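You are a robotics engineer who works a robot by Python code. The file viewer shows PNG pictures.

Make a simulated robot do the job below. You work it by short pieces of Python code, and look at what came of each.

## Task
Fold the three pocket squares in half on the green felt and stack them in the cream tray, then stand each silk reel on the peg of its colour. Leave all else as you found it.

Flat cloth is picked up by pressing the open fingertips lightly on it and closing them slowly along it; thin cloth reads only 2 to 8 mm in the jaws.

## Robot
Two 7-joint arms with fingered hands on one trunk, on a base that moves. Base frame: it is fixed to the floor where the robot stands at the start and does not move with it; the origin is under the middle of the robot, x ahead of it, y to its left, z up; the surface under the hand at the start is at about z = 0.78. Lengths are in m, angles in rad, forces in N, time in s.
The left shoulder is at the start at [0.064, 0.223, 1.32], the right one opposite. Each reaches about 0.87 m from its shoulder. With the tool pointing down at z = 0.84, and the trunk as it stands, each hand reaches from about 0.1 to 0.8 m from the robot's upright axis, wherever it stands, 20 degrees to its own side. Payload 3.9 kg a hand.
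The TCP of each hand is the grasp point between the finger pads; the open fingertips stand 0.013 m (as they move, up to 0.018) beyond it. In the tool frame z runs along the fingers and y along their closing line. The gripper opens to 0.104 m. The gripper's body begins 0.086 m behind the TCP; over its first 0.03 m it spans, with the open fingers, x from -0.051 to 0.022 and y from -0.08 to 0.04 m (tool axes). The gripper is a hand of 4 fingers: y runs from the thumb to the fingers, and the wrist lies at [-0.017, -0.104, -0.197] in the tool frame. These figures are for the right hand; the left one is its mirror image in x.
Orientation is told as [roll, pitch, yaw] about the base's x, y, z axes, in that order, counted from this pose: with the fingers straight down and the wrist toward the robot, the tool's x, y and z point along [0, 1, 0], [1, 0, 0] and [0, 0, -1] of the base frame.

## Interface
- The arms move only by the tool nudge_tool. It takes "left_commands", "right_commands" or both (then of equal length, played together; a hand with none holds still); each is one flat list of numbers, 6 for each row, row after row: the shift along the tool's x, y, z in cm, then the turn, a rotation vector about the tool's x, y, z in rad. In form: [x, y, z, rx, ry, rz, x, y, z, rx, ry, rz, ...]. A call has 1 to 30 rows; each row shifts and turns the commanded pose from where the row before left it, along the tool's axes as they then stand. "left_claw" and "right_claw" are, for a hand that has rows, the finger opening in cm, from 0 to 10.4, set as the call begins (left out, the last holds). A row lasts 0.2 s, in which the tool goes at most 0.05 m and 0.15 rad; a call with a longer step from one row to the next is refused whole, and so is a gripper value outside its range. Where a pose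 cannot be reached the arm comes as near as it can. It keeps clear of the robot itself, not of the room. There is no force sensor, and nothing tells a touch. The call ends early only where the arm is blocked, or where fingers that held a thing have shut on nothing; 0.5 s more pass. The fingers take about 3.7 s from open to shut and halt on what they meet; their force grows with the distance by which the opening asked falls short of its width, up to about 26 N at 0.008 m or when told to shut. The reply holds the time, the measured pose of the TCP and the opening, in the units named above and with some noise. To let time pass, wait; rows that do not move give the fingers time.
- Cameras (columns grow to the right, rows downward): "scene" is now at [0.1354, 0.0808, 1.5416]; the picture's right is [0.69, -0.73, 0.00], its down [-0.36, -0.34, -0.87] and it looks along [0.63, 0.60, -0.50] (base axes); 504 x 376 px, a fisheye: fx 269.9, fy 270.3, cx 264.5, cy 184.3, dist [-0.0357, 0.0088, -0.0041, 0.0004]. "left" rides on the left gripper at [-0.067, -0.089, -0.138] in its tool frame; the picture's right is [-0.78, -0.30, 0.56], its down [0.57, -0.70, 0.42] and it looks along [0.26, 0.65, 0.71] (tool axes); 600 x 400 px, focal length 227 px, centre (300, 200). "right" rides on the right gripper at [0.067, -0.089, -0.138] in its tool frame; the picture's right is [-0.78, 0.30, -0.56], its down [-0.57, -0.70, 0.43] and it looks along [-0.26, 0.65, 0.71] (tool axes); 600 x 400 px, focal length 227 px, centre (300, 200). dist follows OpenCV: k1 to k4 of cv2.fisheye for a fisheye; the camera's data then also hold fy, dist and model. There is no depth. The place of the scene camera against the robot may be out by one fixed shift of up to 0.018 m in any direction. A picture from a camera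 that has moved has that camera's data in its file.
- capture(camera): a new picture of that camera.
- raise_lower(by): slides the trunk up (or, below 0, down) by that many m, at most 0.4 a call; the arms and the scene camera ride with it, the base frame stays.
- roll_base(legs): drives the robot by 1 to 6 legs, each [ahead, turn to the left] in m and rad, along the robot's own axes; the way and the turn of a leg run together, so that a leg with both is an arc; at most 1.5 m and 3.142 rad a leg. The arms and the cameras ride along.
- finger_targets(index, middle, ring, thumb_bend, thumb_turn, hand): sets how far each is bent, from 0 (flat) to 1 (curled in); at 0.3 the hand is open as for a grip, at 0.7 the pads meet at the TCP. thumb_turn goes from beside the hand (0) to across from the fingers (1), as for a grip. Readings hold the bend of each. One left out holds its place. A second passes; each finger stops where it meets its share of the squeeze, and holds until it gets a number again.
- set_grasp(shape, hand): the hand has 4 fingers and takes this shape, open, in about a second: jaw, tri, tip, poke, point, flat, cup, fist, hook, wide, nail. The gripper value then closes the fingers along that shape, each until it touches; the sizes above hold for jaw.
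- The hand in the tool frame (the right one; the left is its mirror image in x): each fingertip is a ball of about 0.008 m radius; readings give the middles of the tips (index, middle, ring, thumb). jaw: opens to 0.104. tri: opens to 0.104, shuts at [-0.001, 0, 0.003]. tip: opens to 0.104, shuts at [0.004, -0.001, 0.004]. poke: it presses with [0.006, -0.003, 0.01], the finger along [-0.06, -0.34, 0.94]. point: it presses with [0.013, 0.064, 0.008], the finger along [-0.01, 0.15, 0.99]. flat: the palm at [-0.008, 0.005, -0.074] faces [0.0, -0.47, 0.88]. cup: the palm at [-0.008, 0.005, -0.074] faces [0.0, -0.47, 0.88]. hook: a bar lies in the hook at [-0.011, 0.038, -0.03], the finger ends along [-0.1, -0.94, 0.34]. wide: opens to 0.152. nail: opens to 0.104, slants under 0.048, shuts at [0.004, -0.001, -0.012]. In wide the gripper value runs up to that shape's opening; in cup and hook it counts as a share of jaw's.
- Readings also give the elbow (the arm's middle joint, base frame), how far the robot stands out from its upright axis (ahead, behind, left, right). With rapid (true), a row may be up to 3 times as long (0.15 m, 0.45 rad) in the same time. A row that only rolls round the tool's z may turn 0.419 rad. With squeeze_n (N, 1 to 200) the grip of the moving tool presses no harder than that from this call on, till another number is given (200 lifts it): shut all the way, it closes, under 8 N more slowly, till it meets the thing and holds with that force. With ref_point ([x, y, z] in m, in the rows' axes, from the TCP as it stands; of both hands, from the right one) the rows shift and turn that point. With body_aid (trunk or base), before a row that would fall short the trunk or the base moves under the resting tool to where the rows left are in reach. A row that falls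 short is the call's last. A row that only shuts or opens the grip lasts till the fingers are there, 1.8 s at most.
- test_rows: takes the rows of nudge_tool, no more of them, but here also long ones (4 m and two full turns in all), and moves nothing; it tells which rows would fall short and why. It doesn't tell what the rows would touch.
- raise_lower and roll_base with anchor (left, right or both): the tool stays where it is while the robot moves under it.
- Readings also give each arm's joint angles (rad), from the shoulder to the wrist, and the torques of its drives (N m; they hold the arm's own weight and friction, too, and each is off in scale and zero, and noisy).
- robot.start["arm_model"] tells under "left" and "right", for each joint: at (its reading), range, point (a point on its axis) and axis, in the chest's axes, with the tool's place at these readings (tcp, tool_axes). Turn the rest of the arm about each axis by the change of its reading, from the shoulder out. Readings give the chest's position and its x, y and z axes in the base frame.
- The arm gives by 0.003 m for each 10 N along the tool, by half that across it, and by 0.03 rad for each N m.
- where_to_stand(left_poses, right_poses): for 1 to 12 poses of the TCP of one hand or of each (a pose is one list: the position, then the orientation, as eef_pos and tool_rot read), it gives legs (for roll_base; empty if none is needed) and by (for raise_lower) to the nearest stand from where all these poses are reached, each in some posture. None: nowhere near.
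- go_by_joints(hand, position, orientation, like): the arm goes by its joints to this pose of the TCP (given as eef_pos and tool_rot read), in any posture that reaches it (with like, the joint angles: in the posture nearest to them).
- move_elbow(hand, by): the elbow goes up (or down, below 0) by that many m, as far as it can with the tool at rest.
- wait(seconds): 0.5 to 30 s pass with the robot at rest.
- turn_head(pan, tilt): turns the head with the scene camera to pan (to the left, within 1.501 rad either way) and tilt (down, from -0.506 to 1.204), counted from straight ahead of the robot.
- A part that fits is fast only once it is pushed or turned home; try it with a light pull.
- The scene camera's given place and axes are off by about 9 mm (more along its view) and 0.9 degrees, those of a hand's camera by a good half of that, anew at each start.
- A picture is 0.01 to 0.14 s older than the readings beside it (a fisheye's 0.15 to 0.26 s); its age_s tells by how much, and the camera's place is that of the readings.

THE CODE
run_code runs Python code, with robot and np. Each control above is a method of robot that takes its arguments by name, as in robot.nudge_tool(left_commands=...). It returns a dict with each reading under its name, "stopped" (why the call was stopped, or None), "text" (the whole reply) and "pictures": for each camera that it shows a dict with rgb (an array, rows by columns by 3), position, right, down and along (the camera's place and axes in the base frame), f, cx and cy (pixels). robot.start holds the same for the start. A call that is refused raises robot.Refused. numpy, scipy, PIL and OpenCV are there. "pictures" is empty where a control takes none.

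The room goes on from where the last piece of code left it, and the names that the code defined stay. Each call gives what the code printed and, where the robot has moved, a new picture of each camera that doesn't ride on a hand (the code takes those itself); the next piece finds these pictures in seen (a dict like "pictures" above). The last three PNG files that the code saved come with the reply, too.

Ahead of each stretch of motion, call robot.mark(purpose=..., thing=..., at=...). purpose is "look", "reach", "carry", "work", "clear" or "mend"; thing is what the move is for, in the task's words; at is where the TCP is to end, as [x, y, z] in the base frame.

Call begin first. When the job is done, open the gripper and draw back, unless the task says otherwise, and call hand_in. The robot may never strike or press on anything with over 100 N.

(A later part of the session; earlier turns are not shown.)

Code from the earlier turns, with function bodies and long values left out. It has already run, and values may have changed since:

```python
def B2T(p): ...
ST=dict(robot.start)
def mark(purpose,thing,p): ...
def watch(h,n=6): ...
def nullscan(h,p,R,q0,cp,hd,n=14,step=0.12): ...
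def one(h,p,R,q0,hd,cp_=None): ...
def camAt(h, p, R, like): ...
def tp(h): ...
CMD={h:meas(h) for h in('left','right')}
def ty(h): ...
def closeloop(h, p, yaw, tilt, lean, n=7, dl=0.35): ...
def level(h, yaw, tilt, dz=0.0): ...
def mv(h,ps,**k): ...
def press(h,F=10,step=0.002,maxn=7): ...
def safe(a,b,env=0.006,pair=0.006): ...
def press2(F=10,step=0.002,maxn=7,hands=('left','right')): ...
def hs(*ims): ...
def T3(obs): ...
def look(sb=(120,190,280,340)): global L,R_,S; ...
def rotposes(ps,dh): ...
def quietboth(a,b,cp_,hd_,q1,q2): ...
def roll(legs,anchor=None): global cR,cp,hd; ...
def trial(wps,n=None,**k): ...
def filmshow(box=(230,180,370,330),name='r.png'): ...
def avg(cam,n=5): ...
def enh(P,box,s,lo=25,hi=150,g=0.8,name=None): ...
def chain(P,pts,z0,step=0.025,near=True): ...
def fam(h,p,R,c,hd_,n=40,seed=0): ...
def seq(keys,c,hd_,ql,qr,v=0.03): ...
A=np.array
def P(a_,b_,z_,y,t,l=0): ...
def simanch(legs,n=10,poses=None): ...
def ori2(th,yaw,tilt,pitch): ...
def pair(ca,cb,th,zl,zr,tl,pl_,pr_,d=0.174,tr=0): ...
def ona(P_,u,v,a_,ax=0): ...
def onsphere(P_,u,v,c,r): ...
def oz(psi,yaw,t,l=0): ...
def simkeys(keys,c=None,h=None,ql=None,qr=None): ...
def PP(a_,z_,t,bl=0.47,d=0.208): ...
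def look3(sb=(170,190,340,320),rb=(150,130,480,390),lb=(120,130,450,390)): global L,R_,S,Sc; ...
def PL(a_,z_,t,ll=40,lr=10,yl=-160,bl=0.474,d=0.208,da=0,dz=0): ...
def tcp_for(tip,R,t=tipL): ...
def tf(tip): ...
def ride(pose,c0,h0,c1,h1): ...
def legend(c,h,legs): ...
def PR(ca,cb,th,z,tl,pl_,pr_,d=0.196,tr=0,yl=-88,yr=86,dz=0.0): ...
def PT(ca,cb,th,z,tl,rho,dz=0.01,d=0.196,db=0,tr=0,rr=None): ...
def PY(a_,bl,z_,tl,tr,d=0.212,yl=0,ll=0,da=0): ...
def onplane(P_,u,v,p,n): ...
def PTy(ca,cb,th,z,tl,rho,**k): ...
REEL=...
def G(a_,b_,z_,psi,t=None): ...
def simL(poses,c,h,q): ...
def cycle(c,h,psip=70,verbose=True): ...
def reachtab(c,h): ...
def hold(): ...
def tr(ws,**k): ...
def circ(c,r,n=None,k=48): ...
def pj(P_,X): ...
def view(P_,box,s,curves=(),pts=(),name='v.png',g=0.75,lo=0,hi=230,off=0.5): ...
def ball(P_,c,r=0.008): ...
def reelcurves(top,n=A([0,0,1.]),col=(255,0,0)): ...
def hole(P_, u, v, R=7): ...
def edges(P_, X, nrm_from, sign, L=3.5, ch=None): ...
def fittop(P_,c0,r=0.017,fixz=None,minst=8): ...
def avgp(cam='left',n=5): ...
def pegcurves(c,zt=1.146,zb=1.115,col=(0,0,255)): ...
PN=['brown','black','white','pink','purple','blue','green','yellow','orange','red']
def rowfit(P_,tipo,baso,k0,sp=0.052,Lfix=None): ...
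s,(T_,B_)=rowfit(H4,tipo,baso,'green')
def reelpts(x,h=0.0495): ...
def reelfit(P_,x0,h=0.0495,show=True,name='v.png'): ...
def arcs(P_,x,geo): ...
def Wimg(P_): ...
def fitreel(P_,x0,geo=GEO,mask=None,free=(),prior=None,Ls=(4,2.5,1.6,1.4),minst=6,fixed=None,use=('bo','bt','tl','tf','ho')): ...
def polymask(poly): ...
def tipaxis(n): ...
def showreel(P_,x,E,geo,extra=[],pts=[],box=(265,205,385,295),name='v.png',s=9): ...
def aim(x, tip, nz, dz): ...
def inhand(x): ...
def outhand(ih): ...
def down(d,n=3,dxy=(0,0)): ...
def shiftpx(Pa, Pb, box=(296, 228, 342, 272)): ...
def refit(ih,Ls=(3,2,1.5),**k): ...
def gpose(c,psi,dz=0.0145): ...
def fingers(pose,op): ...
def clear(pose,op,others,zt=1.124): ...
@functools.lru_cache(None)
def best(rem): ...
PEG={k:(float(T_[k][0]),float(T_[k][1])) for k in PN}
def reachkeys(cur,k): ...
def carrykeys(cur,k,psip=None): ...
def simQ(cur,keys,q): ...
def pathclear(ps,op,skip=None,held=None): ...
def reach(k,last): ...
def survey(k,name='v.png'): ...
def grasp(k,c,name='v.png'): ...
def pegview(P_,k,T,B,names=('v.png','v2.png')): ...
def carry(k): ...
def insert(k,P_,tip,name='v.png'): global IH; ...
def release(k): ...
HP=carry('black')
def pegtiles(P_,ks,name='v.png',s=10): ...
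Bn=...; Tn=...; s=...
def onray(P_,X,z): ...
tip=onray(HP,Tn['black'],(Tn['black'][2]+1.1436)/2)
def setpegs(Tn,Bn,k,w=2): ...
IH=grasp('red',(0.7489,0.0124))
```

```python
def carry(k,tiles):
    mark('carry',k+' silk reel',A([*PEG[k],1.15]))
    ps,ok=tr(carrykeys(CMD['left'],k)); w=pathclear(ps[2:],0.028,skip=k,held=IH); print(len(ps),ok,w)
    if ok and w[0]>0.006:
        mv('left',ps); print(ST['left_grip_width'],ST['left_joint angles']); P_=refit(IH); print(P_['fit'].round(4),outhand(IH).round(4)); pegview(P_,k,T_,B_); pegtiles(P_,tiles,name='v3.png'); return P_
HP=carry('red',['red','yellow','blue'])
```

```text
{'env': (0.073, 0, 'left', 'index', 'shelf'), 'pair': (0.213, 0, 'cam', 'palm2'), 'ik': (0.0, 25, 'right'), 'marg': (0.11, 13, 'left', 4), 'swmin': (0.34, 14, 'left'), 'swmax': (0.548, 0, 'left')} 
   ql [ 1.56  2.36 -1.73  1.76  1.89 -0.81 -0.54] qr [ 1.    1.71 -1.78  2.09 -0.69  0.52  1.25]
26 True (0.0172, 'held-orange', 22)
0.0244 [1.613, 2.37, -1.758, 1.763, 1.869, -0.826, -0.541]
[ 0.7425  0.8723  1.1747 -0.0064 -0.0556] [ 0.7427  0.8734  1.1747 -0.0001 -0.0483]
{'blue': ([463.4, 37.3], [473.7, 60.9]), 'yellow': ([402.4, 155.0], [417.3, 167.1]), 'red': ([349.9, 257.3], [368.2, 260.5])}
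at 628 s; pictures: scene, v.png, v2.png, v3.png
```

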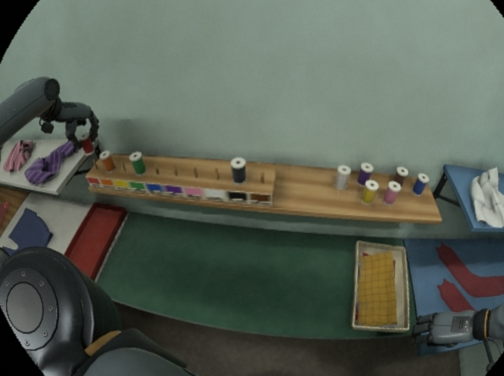

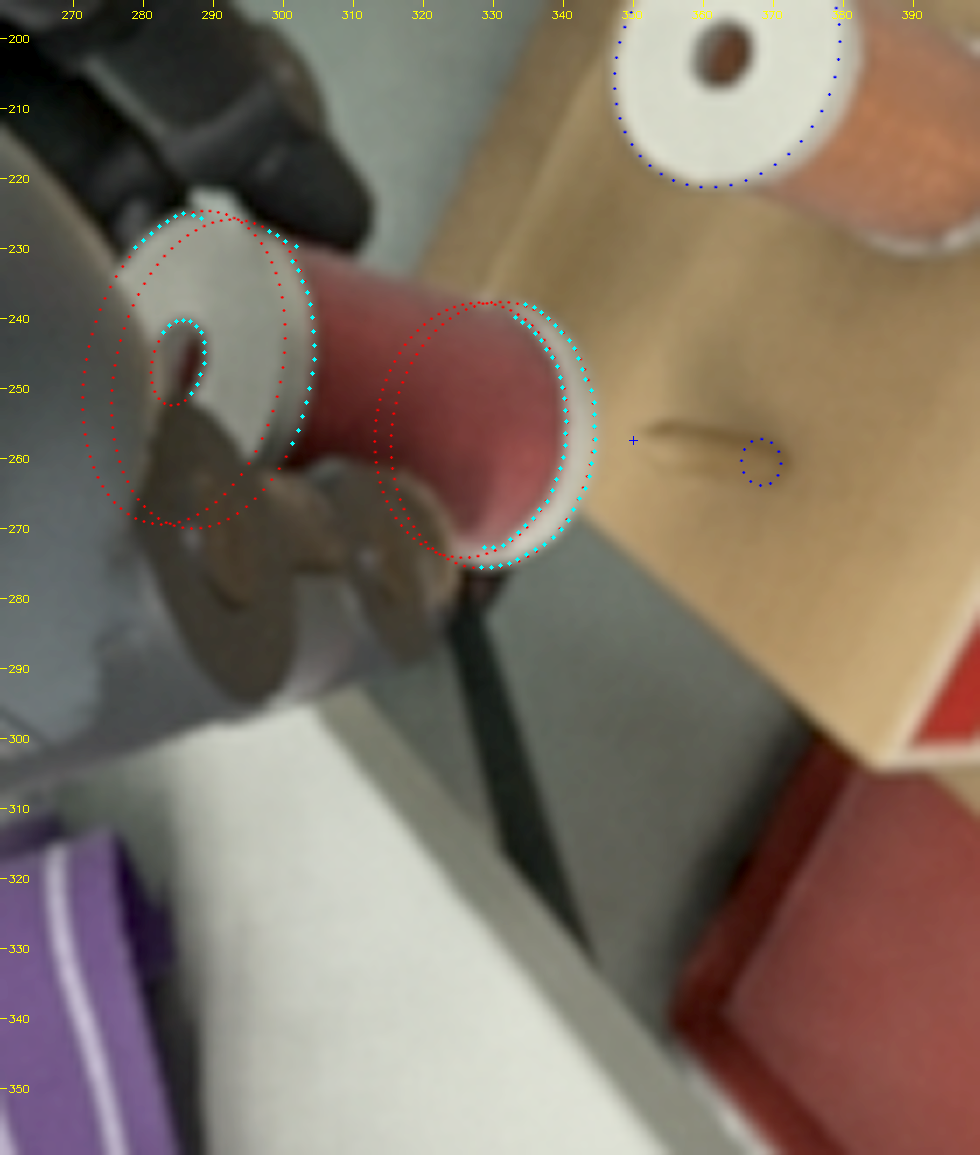

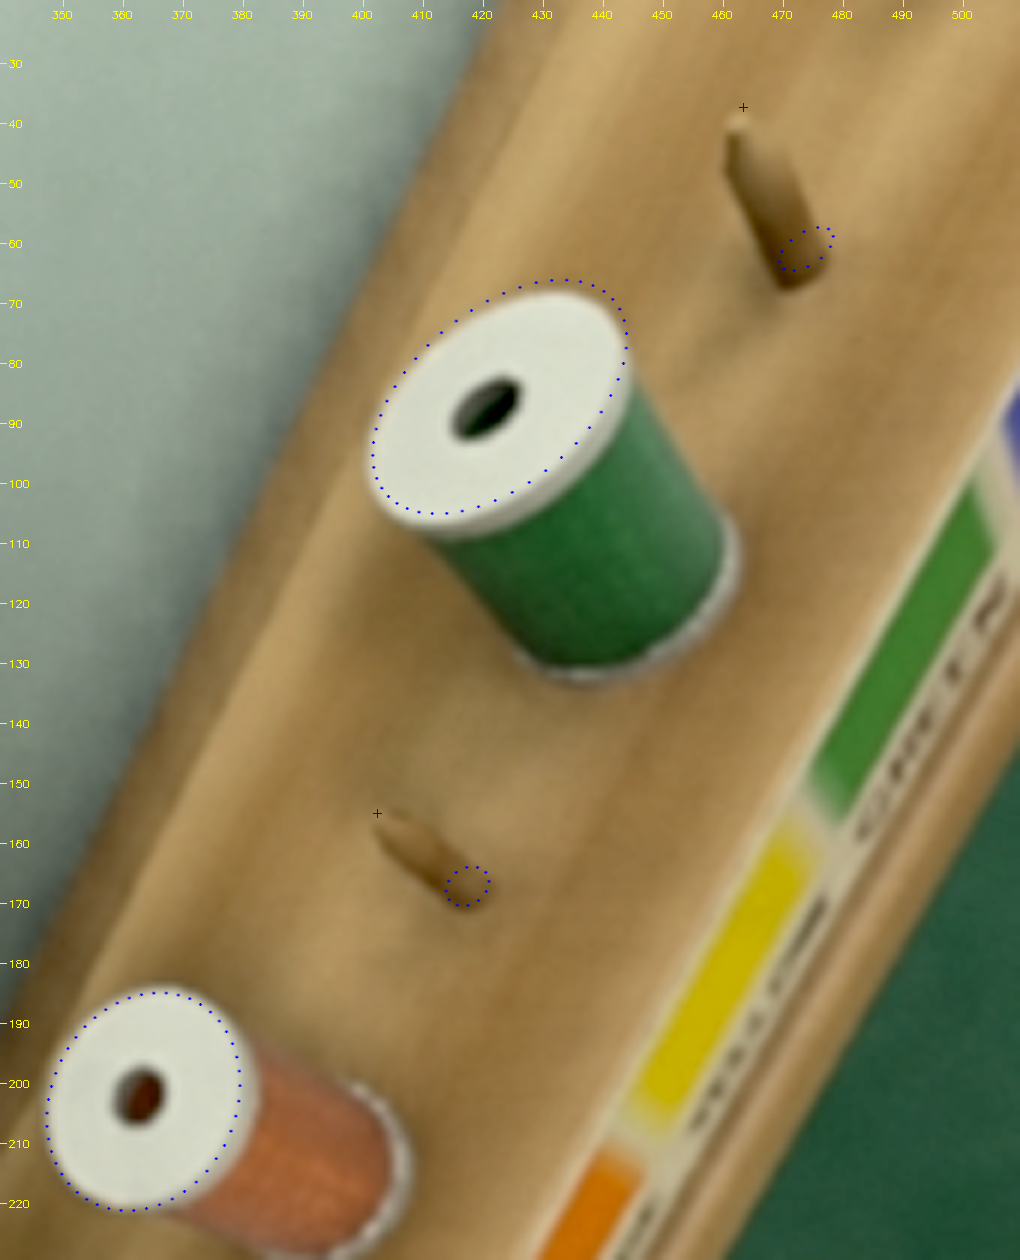

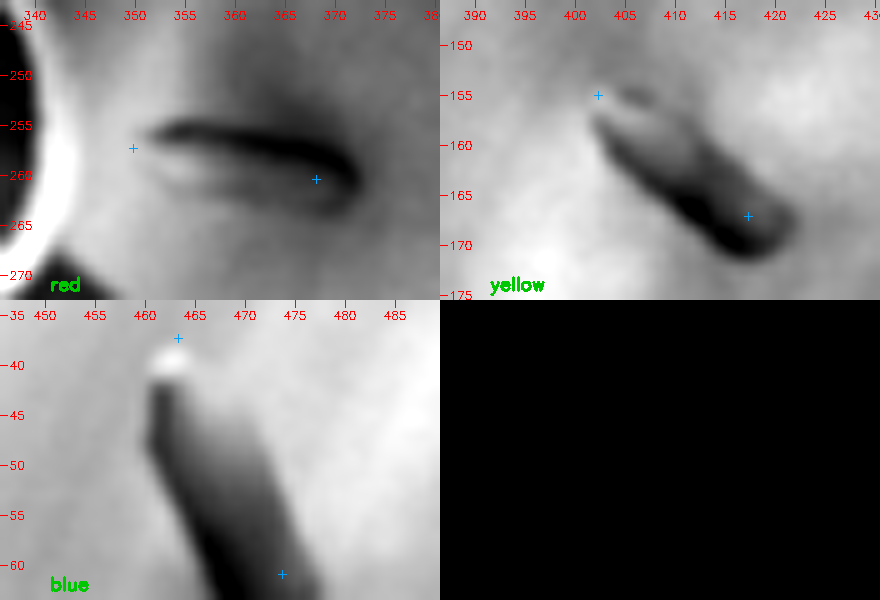

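```python
def pegtip(P_,k,tipo,baso):
    s,(Tn,Bn)=rowfit(P_,tipo,baso,k,Lfix=0.0306); tip=onray(P_,Tn[k],(Tn[k][2]+1.1438)/2)
    print('row',s.x.round(4),abs(s.fun).max().round(2),'prior',T_[k].round(4),'tip',tip.round(4)); assert np.linalg.norm(tip-T_[k])<0.0045
    return tip
tip=pegtip(HP,'red',{'red':(351.2,257.4),'yellow':(403,155.9),'blue':(462.6,39.8)},{'red':(369.5,260.7),'yellow':(417.9,167.9),'blue':(473.2,63.6)})
HI=insert('red',HP,tip)
```

```text
row [0.744  0.8711 1.1428 0.0064 0.0052 0.0166 0.031 ] 0.5 prior [0.7436 0.8709 1.1453] tip [0.7436 0.8709 1.1433]
in: [[-0.2, 0.2], [0.8, -0.3]] [0.742  0.8695 1.1315 0.0184 0.0091] tip [0.7429 0.8704 1.1433] zerr 0.0009 [-2.3 -0.5  1.4] 0.0244
down: [[-0.2, -0.0], [-1.5, 0.6]] [ 0.743   0.8699  1.1153 -0.0034 -0.0163] zerr 0.0031 [-2.1 -0.6  4.2]
at 631 s; pictures: scene, v.png
```

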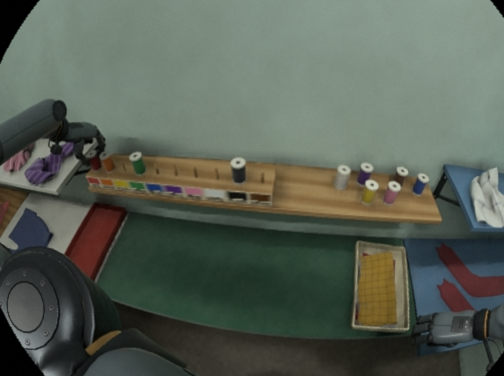

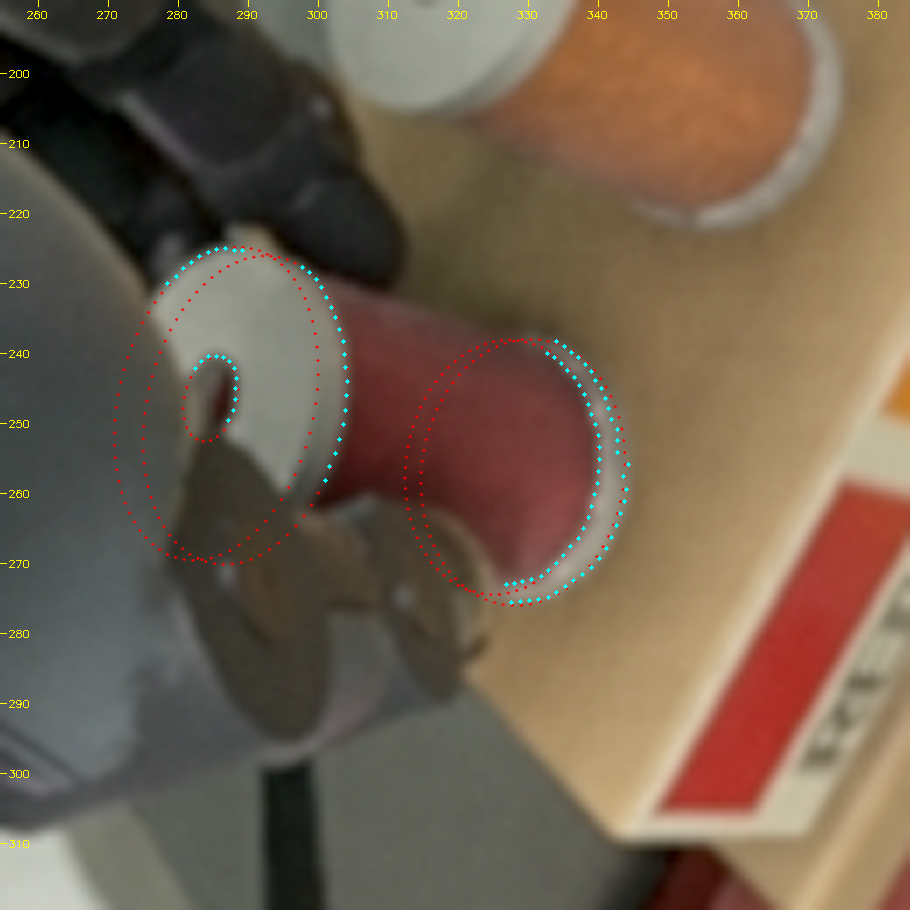

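```python
release('red'); HV=reach('blue','red'); print(ST['left_joint angles'])
```

```text
released red 0.0474
{'env': (0.015, 23, 'left', 'ring', 'wall'), 'pair': (0.26, 25, 'cam', 'palm2'), 'ik': (0.0, 25, 'right'), 'marg': (0.18, 10, 'left', 4), 'swmin': (0.343, 0, 'right'), 'swmax': (0.602, 25, 'left')} 
   ql [ 1.63  0.33 -1.46  1.08  1.23 -0.89  0.35] qr [ 1.    1.71 -1.78  2.09 -0.69  0.52  1.25]
26 True (0.0127, 'orangeP', 0)
blue [ 0.8062 -0.0084] r 0.01622 free [ 0.8044 -0.008   1.126 ] res 0.1 71 d [-0.0013 -0.0001]
brown [0.8219 0.0504] r 0.01616 free [0.8205 0.0502 1.1254] res 0.1 71 d [-0.0011  0.0004]
[1.676, 0.346, -1.531, 1.096, 1.293, -0.857, 0.379]
at 638 s; pictures: scene, v.png
```

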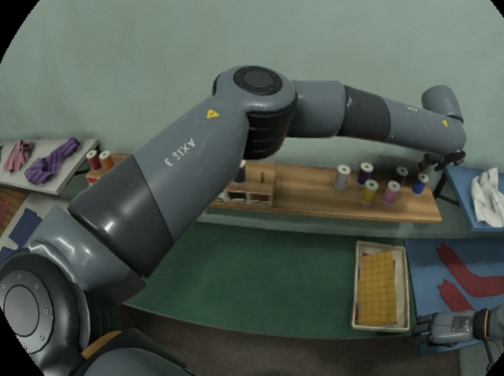

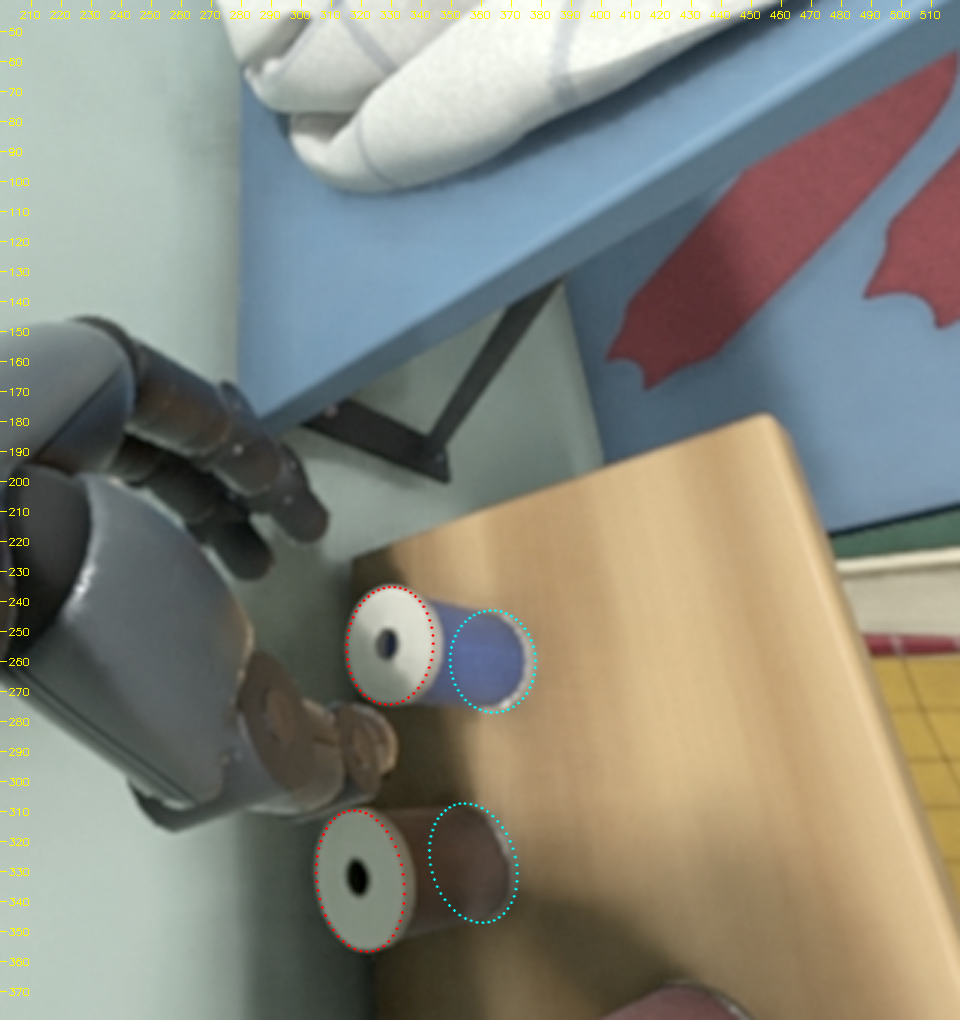

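```python
REEL['brown']=(0.821,0.0503); ZT=1.1252
print([ona(HV,u,v,1.0755,2).round(4) for u,v in((317,226),(325,370))])
IH=grasp('blue',(0.8052,-0.0082)); print(IH)
```

```text
[array([ 0.8645, -0.056 ,  1.0755]), array([0.863 , 0.0905, 1.0755])]
clear (0.0174, 'brown')
err [-0.001   0.0004  0.0029] reel [ 0.8057 -0.008   1.0755 -0.0265  0.0002] in tool [ 0.0003 -0.0018  0.0059] res 0.2
w 0.0224 [[-0.0082, 0.0175, 0.0046], [0.0111, 0.0192, 0.004], [0.0303, -0.0067, -0.0594], [-0.0002, -0.0238, 0.0027]]
held [ 0.806  -0.0061  1.0759 -0.0339 -0.032 ] res 0.2 cam-tips [-0.0021 -0.0006 -0.0006] 0.0223
(array([-0.007 , -0.003 ,  0.0376]), array([ 0.2345,  0.0145, -0.972 ]))
at 641 s; pictures: scene, v.png
```

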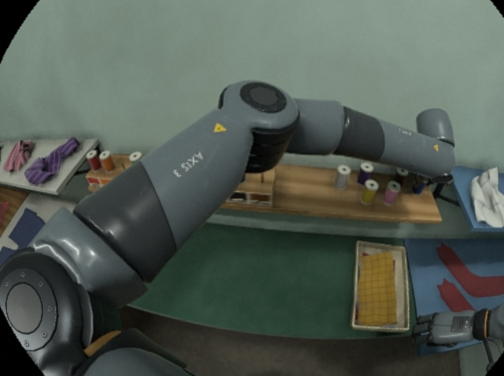

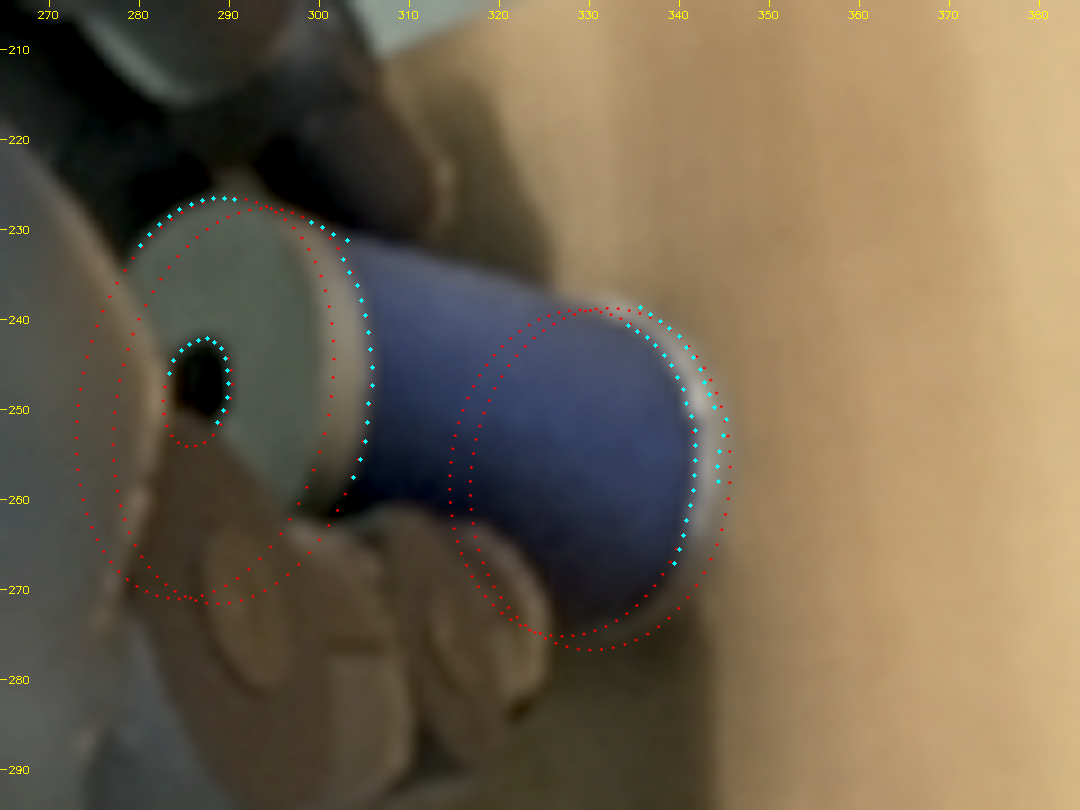

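```python
HP=carry('blue',['blue','purple','pink','white','yellow'])
```

```text
{'env': (0.017, 0, 'left', 'ring', 'wall'), 'pair': (0.24, 0, 'cam', 'palm2'), 'ik': (0.0, 20, 'right'), 'marg': (0.13, 15, 'left', 4), 'swmin': (0.343, 0, 'right'), 'swmax': (0.6, 1, 'left')} 
   ql [ 1.56  2.32 -1.66  2.31  1.35 -0.83  0.27] qr [ 1.    1.71 -1.78  2.09 -0.69  0.52  1.25]
21 True (0.0145, 'held-brown', 0)
0.0224 [1.527, 2.334, -1.637, 2.316, 1.36, -0.817, 0.274]
[ 0.7455  0.6652  1.1741 -0.0125 -0.0678] [ 0.7453  0.6652  1.1741 -0.0092 -0.0444]
{'white': ([435.6, 98.5], [448.3, 116.0]), 'pink': ([405.7, 155.6], [420.5, 167.7]), 'purple': ([378.0, 208.6], [394.5, 216.0]), 'blue': ([352.0, 257.9], [370.1, 261.1]), 'yellow': ([305.3, 346.8], [325.8, 343.2])}
at 646 s; pictures: scene, v.png, v2.png, v3.png
```

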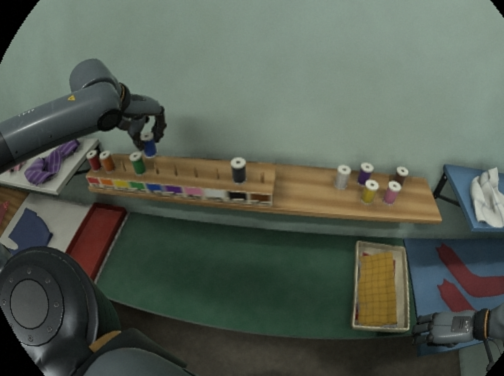

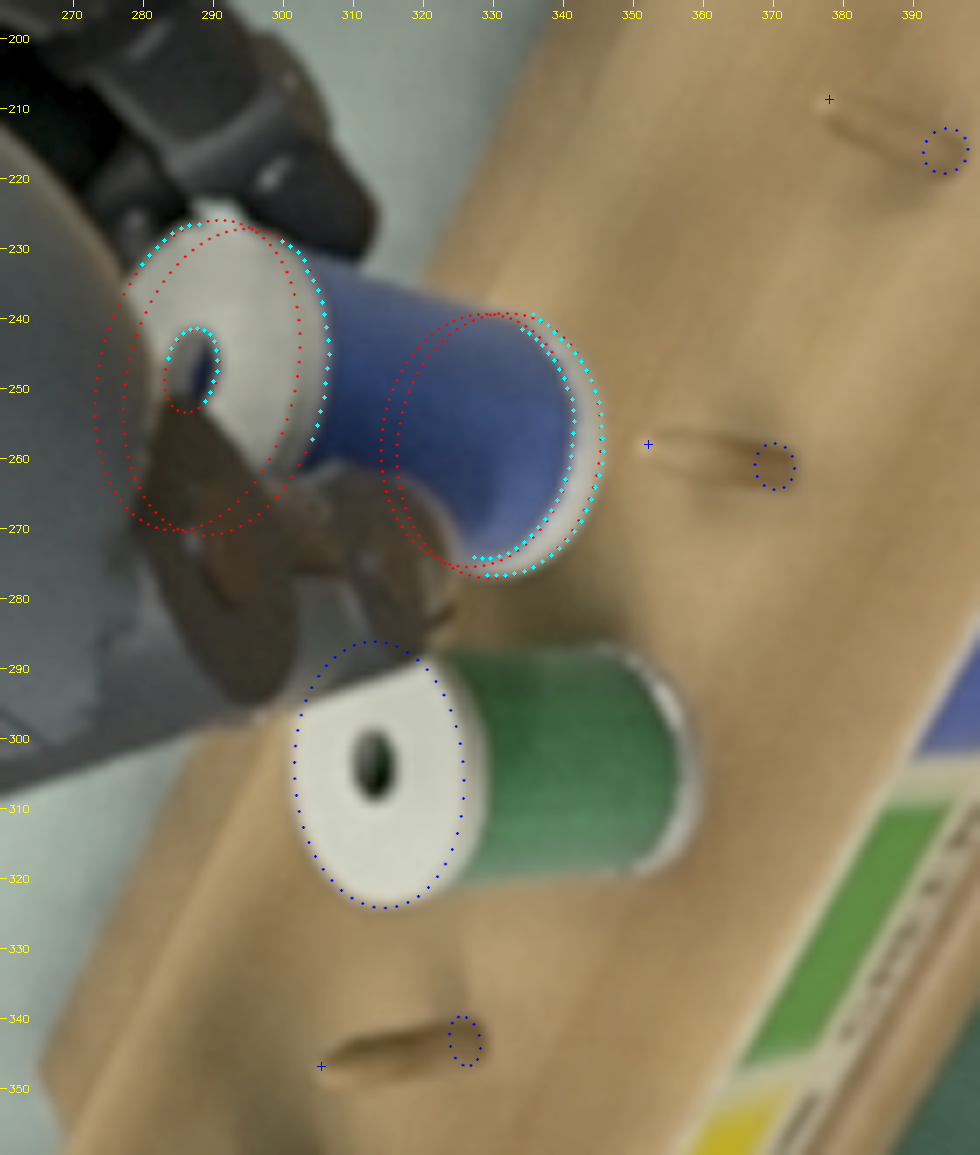

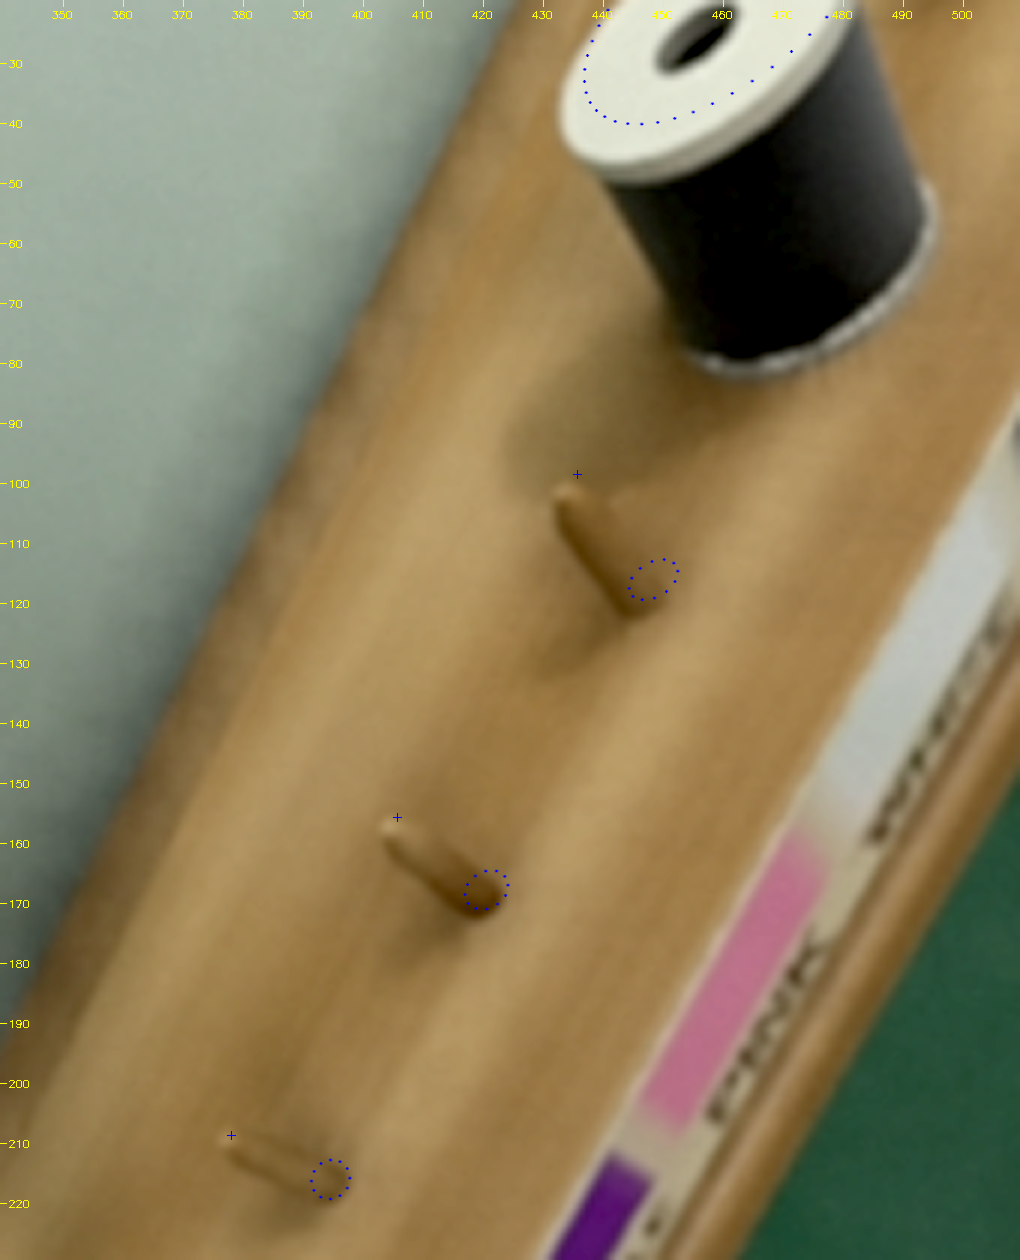

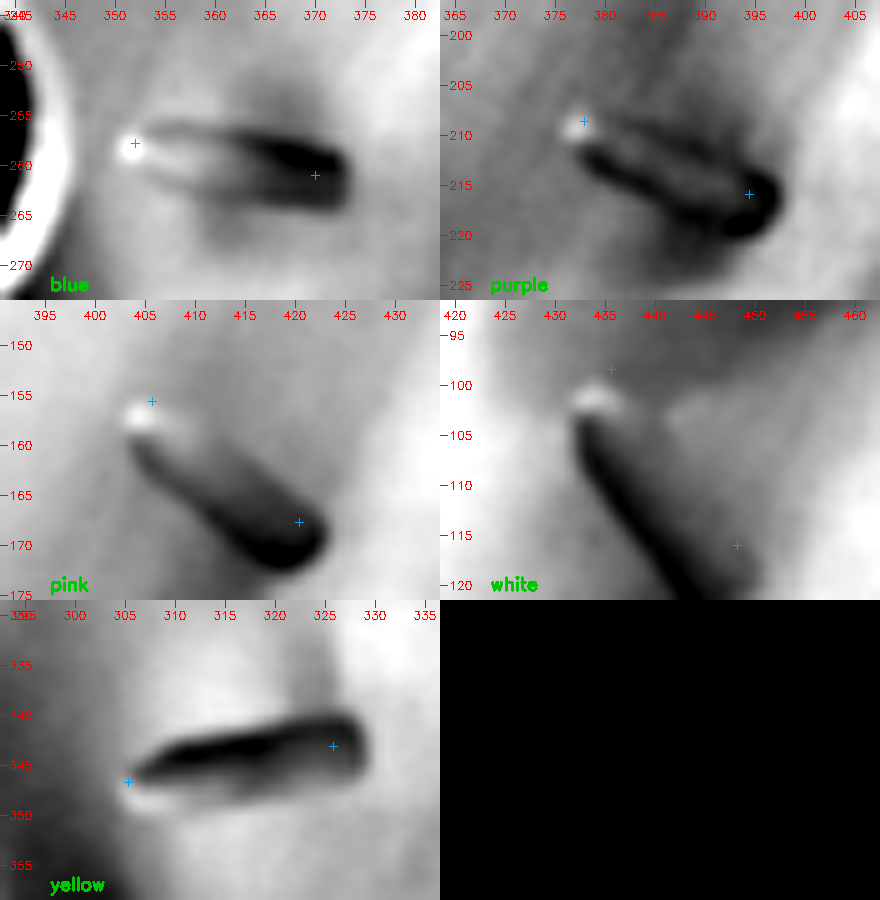

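```python
tip=pegtip(HP,'blue',{'blue':(351.7,258.4),'purple':(377.3,209.4),'pink':(404.4,157.1),'white':(433.8,101.4),'yellow':(305.5,347.3)},{'blue':(370.3,261.4),'purple':(394.3,216.7),'pink':(419.5,169),'white':(446.5,118.6),'yellow':(326.5,343.5)})
HI=insert('blue',HP,tip)
```

```text
row [0.7465 0.6631 1.1434 0.0063 0.0072 0.0149 0.031 ] 0.45 prior [0.7464 0.6626 1.1437] tip [0.7464 0.663  1.1436]
in: [[-0.2, 0.2], [0.6, -0.5]] [0.7454 0.6619 1.1316 0.0099 0.0092] tip [0.7457 0.6625 1.1436] zerr 0.0022 [ 2.8 -0.6 -2.9] 0.0224
down: [[0.0, -0.3], [-1.1, 0.5]] [ 0.7461  0.6625  1.1145 -0.0067 -0.0156] zerr 0.0034 [ 2.3 -0.2  1. ]
at 649 s; pictures: scene, v.png
```

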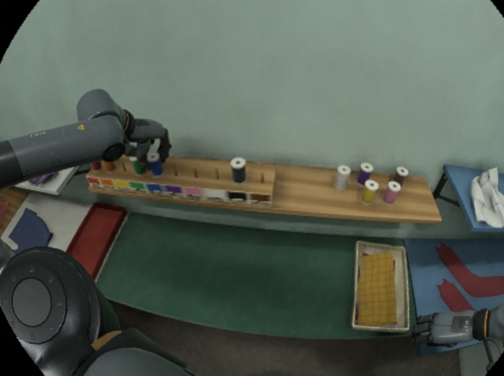

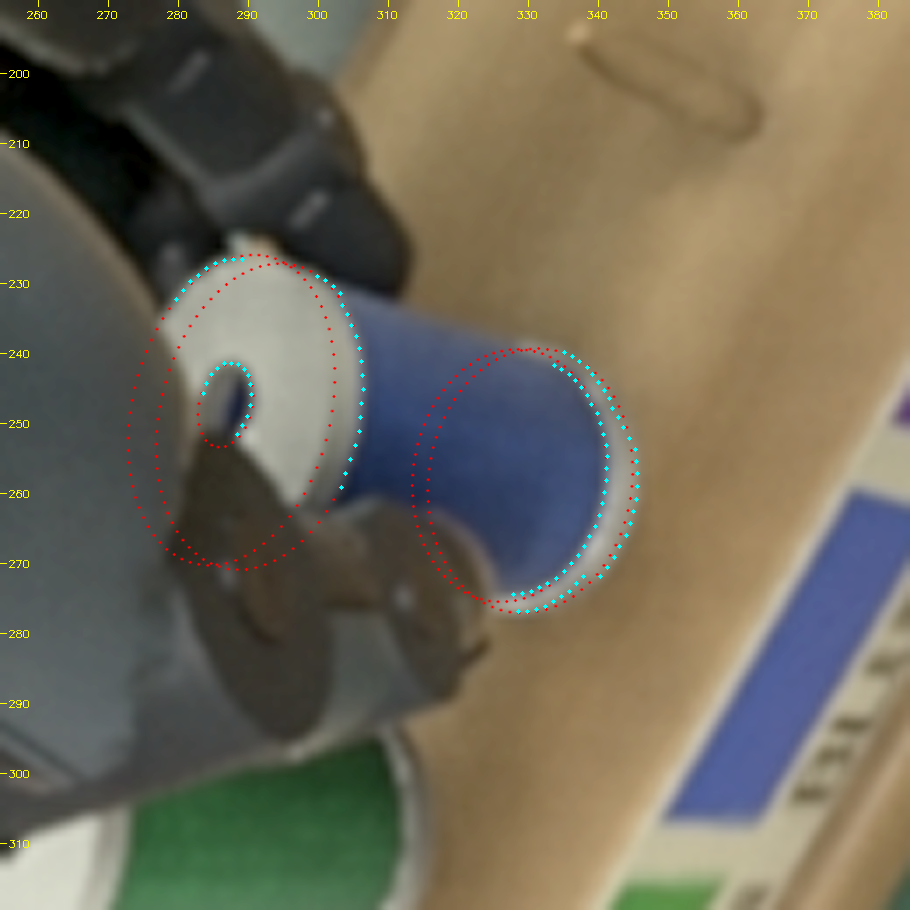

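```python
release('blue'); HV=reach('brown','blue'); print(ST['left_joint angles'])
```

```text
released blue 0.0474
{'env': (0.013, 16, 'left', 'ring', 'wall'), 'pair': (0.328, 18, 'cam', 'kn'), 'ik': (0.0, 18, 'right'), 'marg': (0.16, 3, 'left', 4), 'swmin': (0.343, 0, 'right'), 'swmax': (0.59, 18, 'left')} 
   ql [ 1.6   0.56 -1.42  1.19  1.76 -0.79 -0.51] qr [ 1.    1.71 -1.78  2.09 -0.69  0.52  1.25]
19 True (0.0154, 'wall', 16)
brown [0.8241 0.0508] r 0.01608 free [0.8235 0.0513 1.1248] res 0.1 65 d [0.0031 0.0005]
pink [0.7636 0.0884] r 0.01601 free [0.7636 0.0885 1.1241] res 0.1 72 d [0.0016 0.0004]
yellow [0.7593 0.1467] r 0.01591 free [0.7595 0.1467 1.1231] res 0.1 72 d [-0.0006 -0.0041]
[1.595, 0.569, -1.405, 1.196, 1.751, -0.806, -0.508]
at 654 s; pictures: scene, v.png
```

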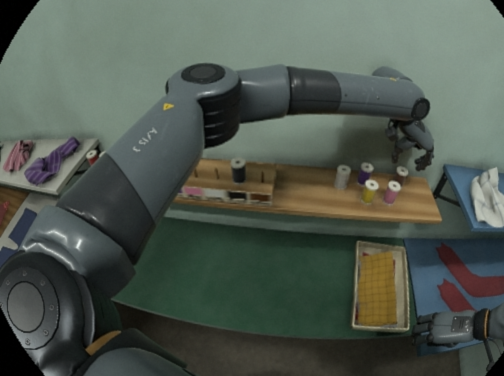

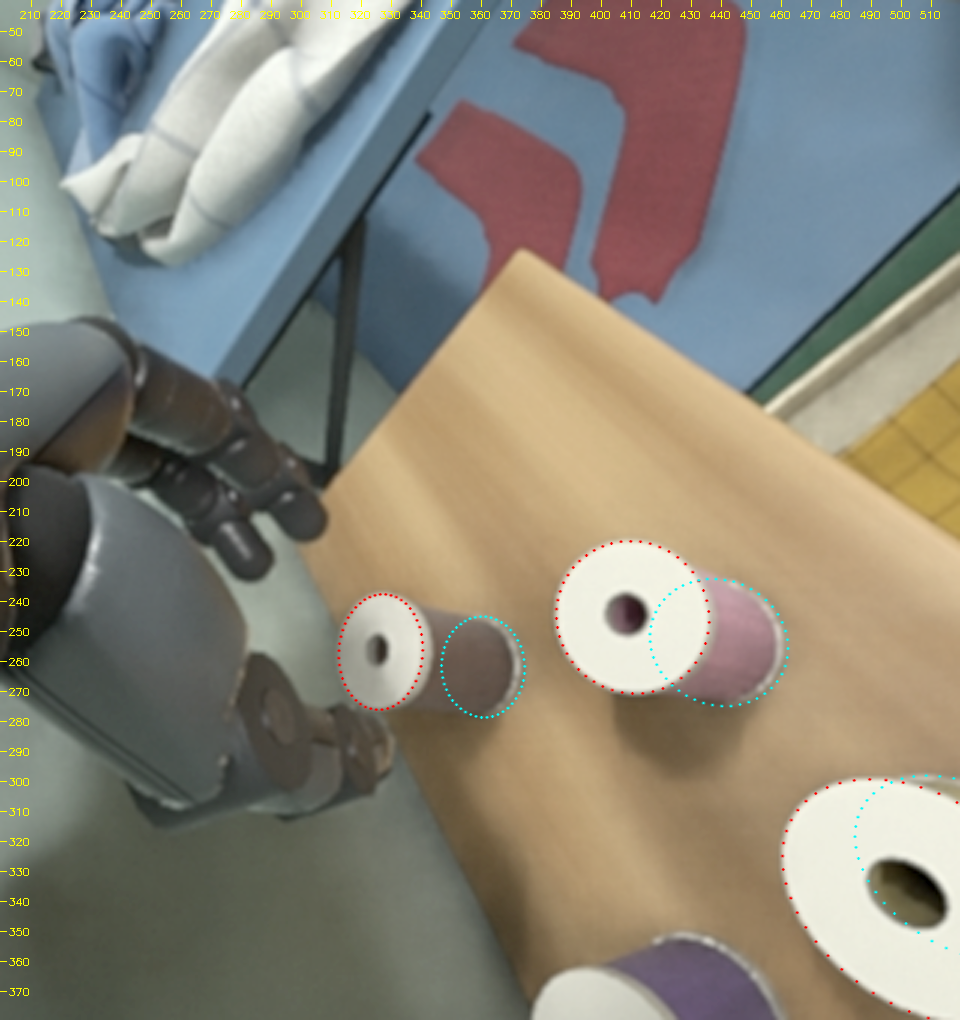

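```python
ZT=1.1243
print([ona(HV,u,v,1.0746,2).round(4) for u,v in((302,222),(372,360))])
IH=grasp('brown',(0.8238,0.051)); print(IH)
```

```text
[array([ 0.8649, -0.044 ,  1.0746]), array([0.8639, 0.1219, 1.0746])]
clear (0.0134, 'wall')
err [-0.0011  0.0011  0.0025] reel [ 0.824   0.0513  1.0746 -0.0186  0.0153] in tool [ 0.0007 -0.002   0.0056] res 0.22
w 0.0254 [[-0.0093, 0.0203, 0.0036], [0.0114, 0.0197, 0.0046], [0.0305, -0.0074, -0.0591], [-0.0003, -0.0221, 0.0028]]
held [ 0.8236  0.0509  1.075  -0.017  -0.0032] res 0.2 cam-tips [ 0.0003 -0.0011  0.0001] 0.0223
(array([-0.0079, -0.0011,  0.0368]), array([ 0.2574,  0.0026, -0.9663]))
at 657 s; pictures: scene, v.png
```

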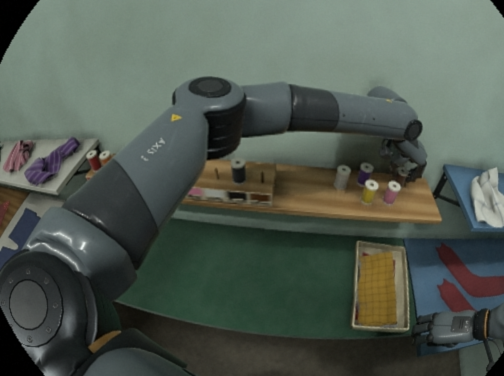

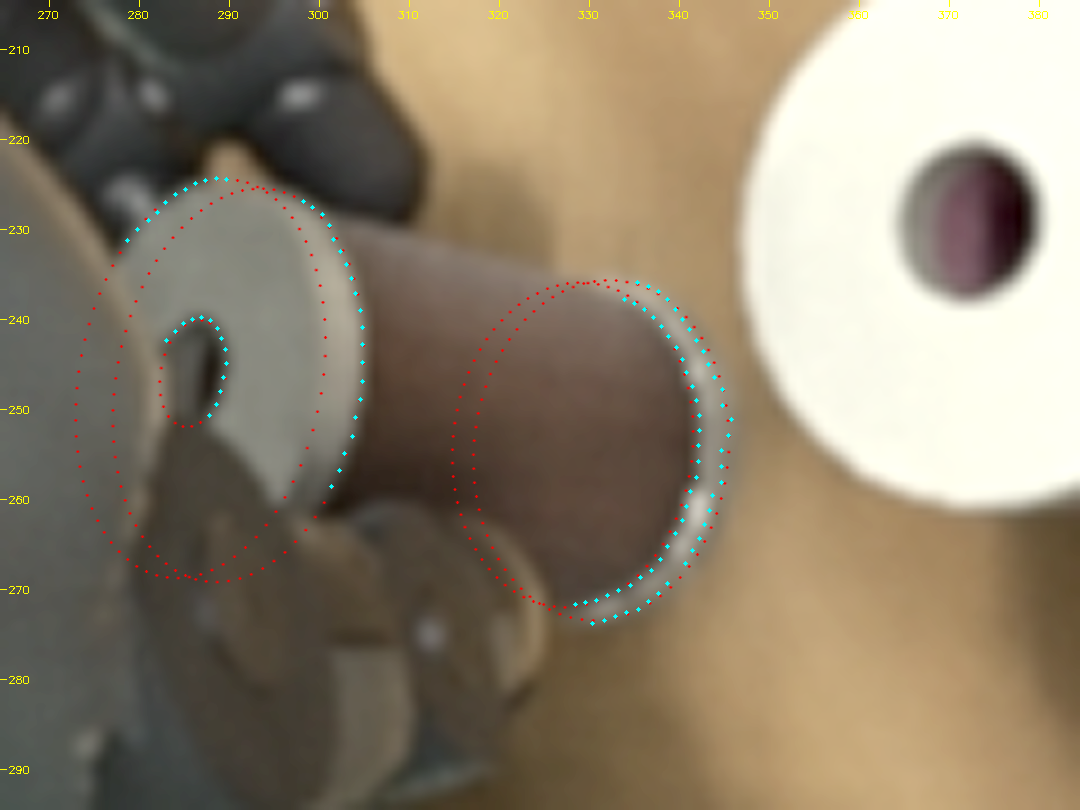

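```python
REEL['pink']=(0.763,0.0884); REEL['yellow']=(0.760,0.149)
HP=carry('brown',['brown','white','pink'])
```

```text
{'env': (0.011, 1, 'left', 'ring', 'wall'), 'pair': (0.313, 0, 'cam', 'kn'), 'ik': (0.0, 13, 'right'), 'marg': (0.13, 13, 'left', 4), 'swmin': (0.342, 13, 'left'), 'swmax': (0.592, 1, 'left')} 
   ql [ 1.77  1.65 -1.73  2.38  1.06 -1.18  1.06] qr [ 1.    1.71 -1.78  2.09 -0.69  0.52  1.25]
14 True (0.0141, 'wall', 0)
0.0242 [1.707, 1.658, -1.655, 2.386, 1.063, -1.192, 1.056]
[ 0.7459  0.4002  1.1747  0.0223 -0.0063] [ 0.7478  0.402   1.1747 -0.0088 -0.0188]
{'brown': ([352.1, 257.0], [370.1, 260.2]), 'white': ([305.3, 345.6], [325.7, 342.0]), 'pink': ([284.3, 386.0], [305.6, 379.5])}
at 661 s; pictures: scene, v.png, v2.png, v3.png
```

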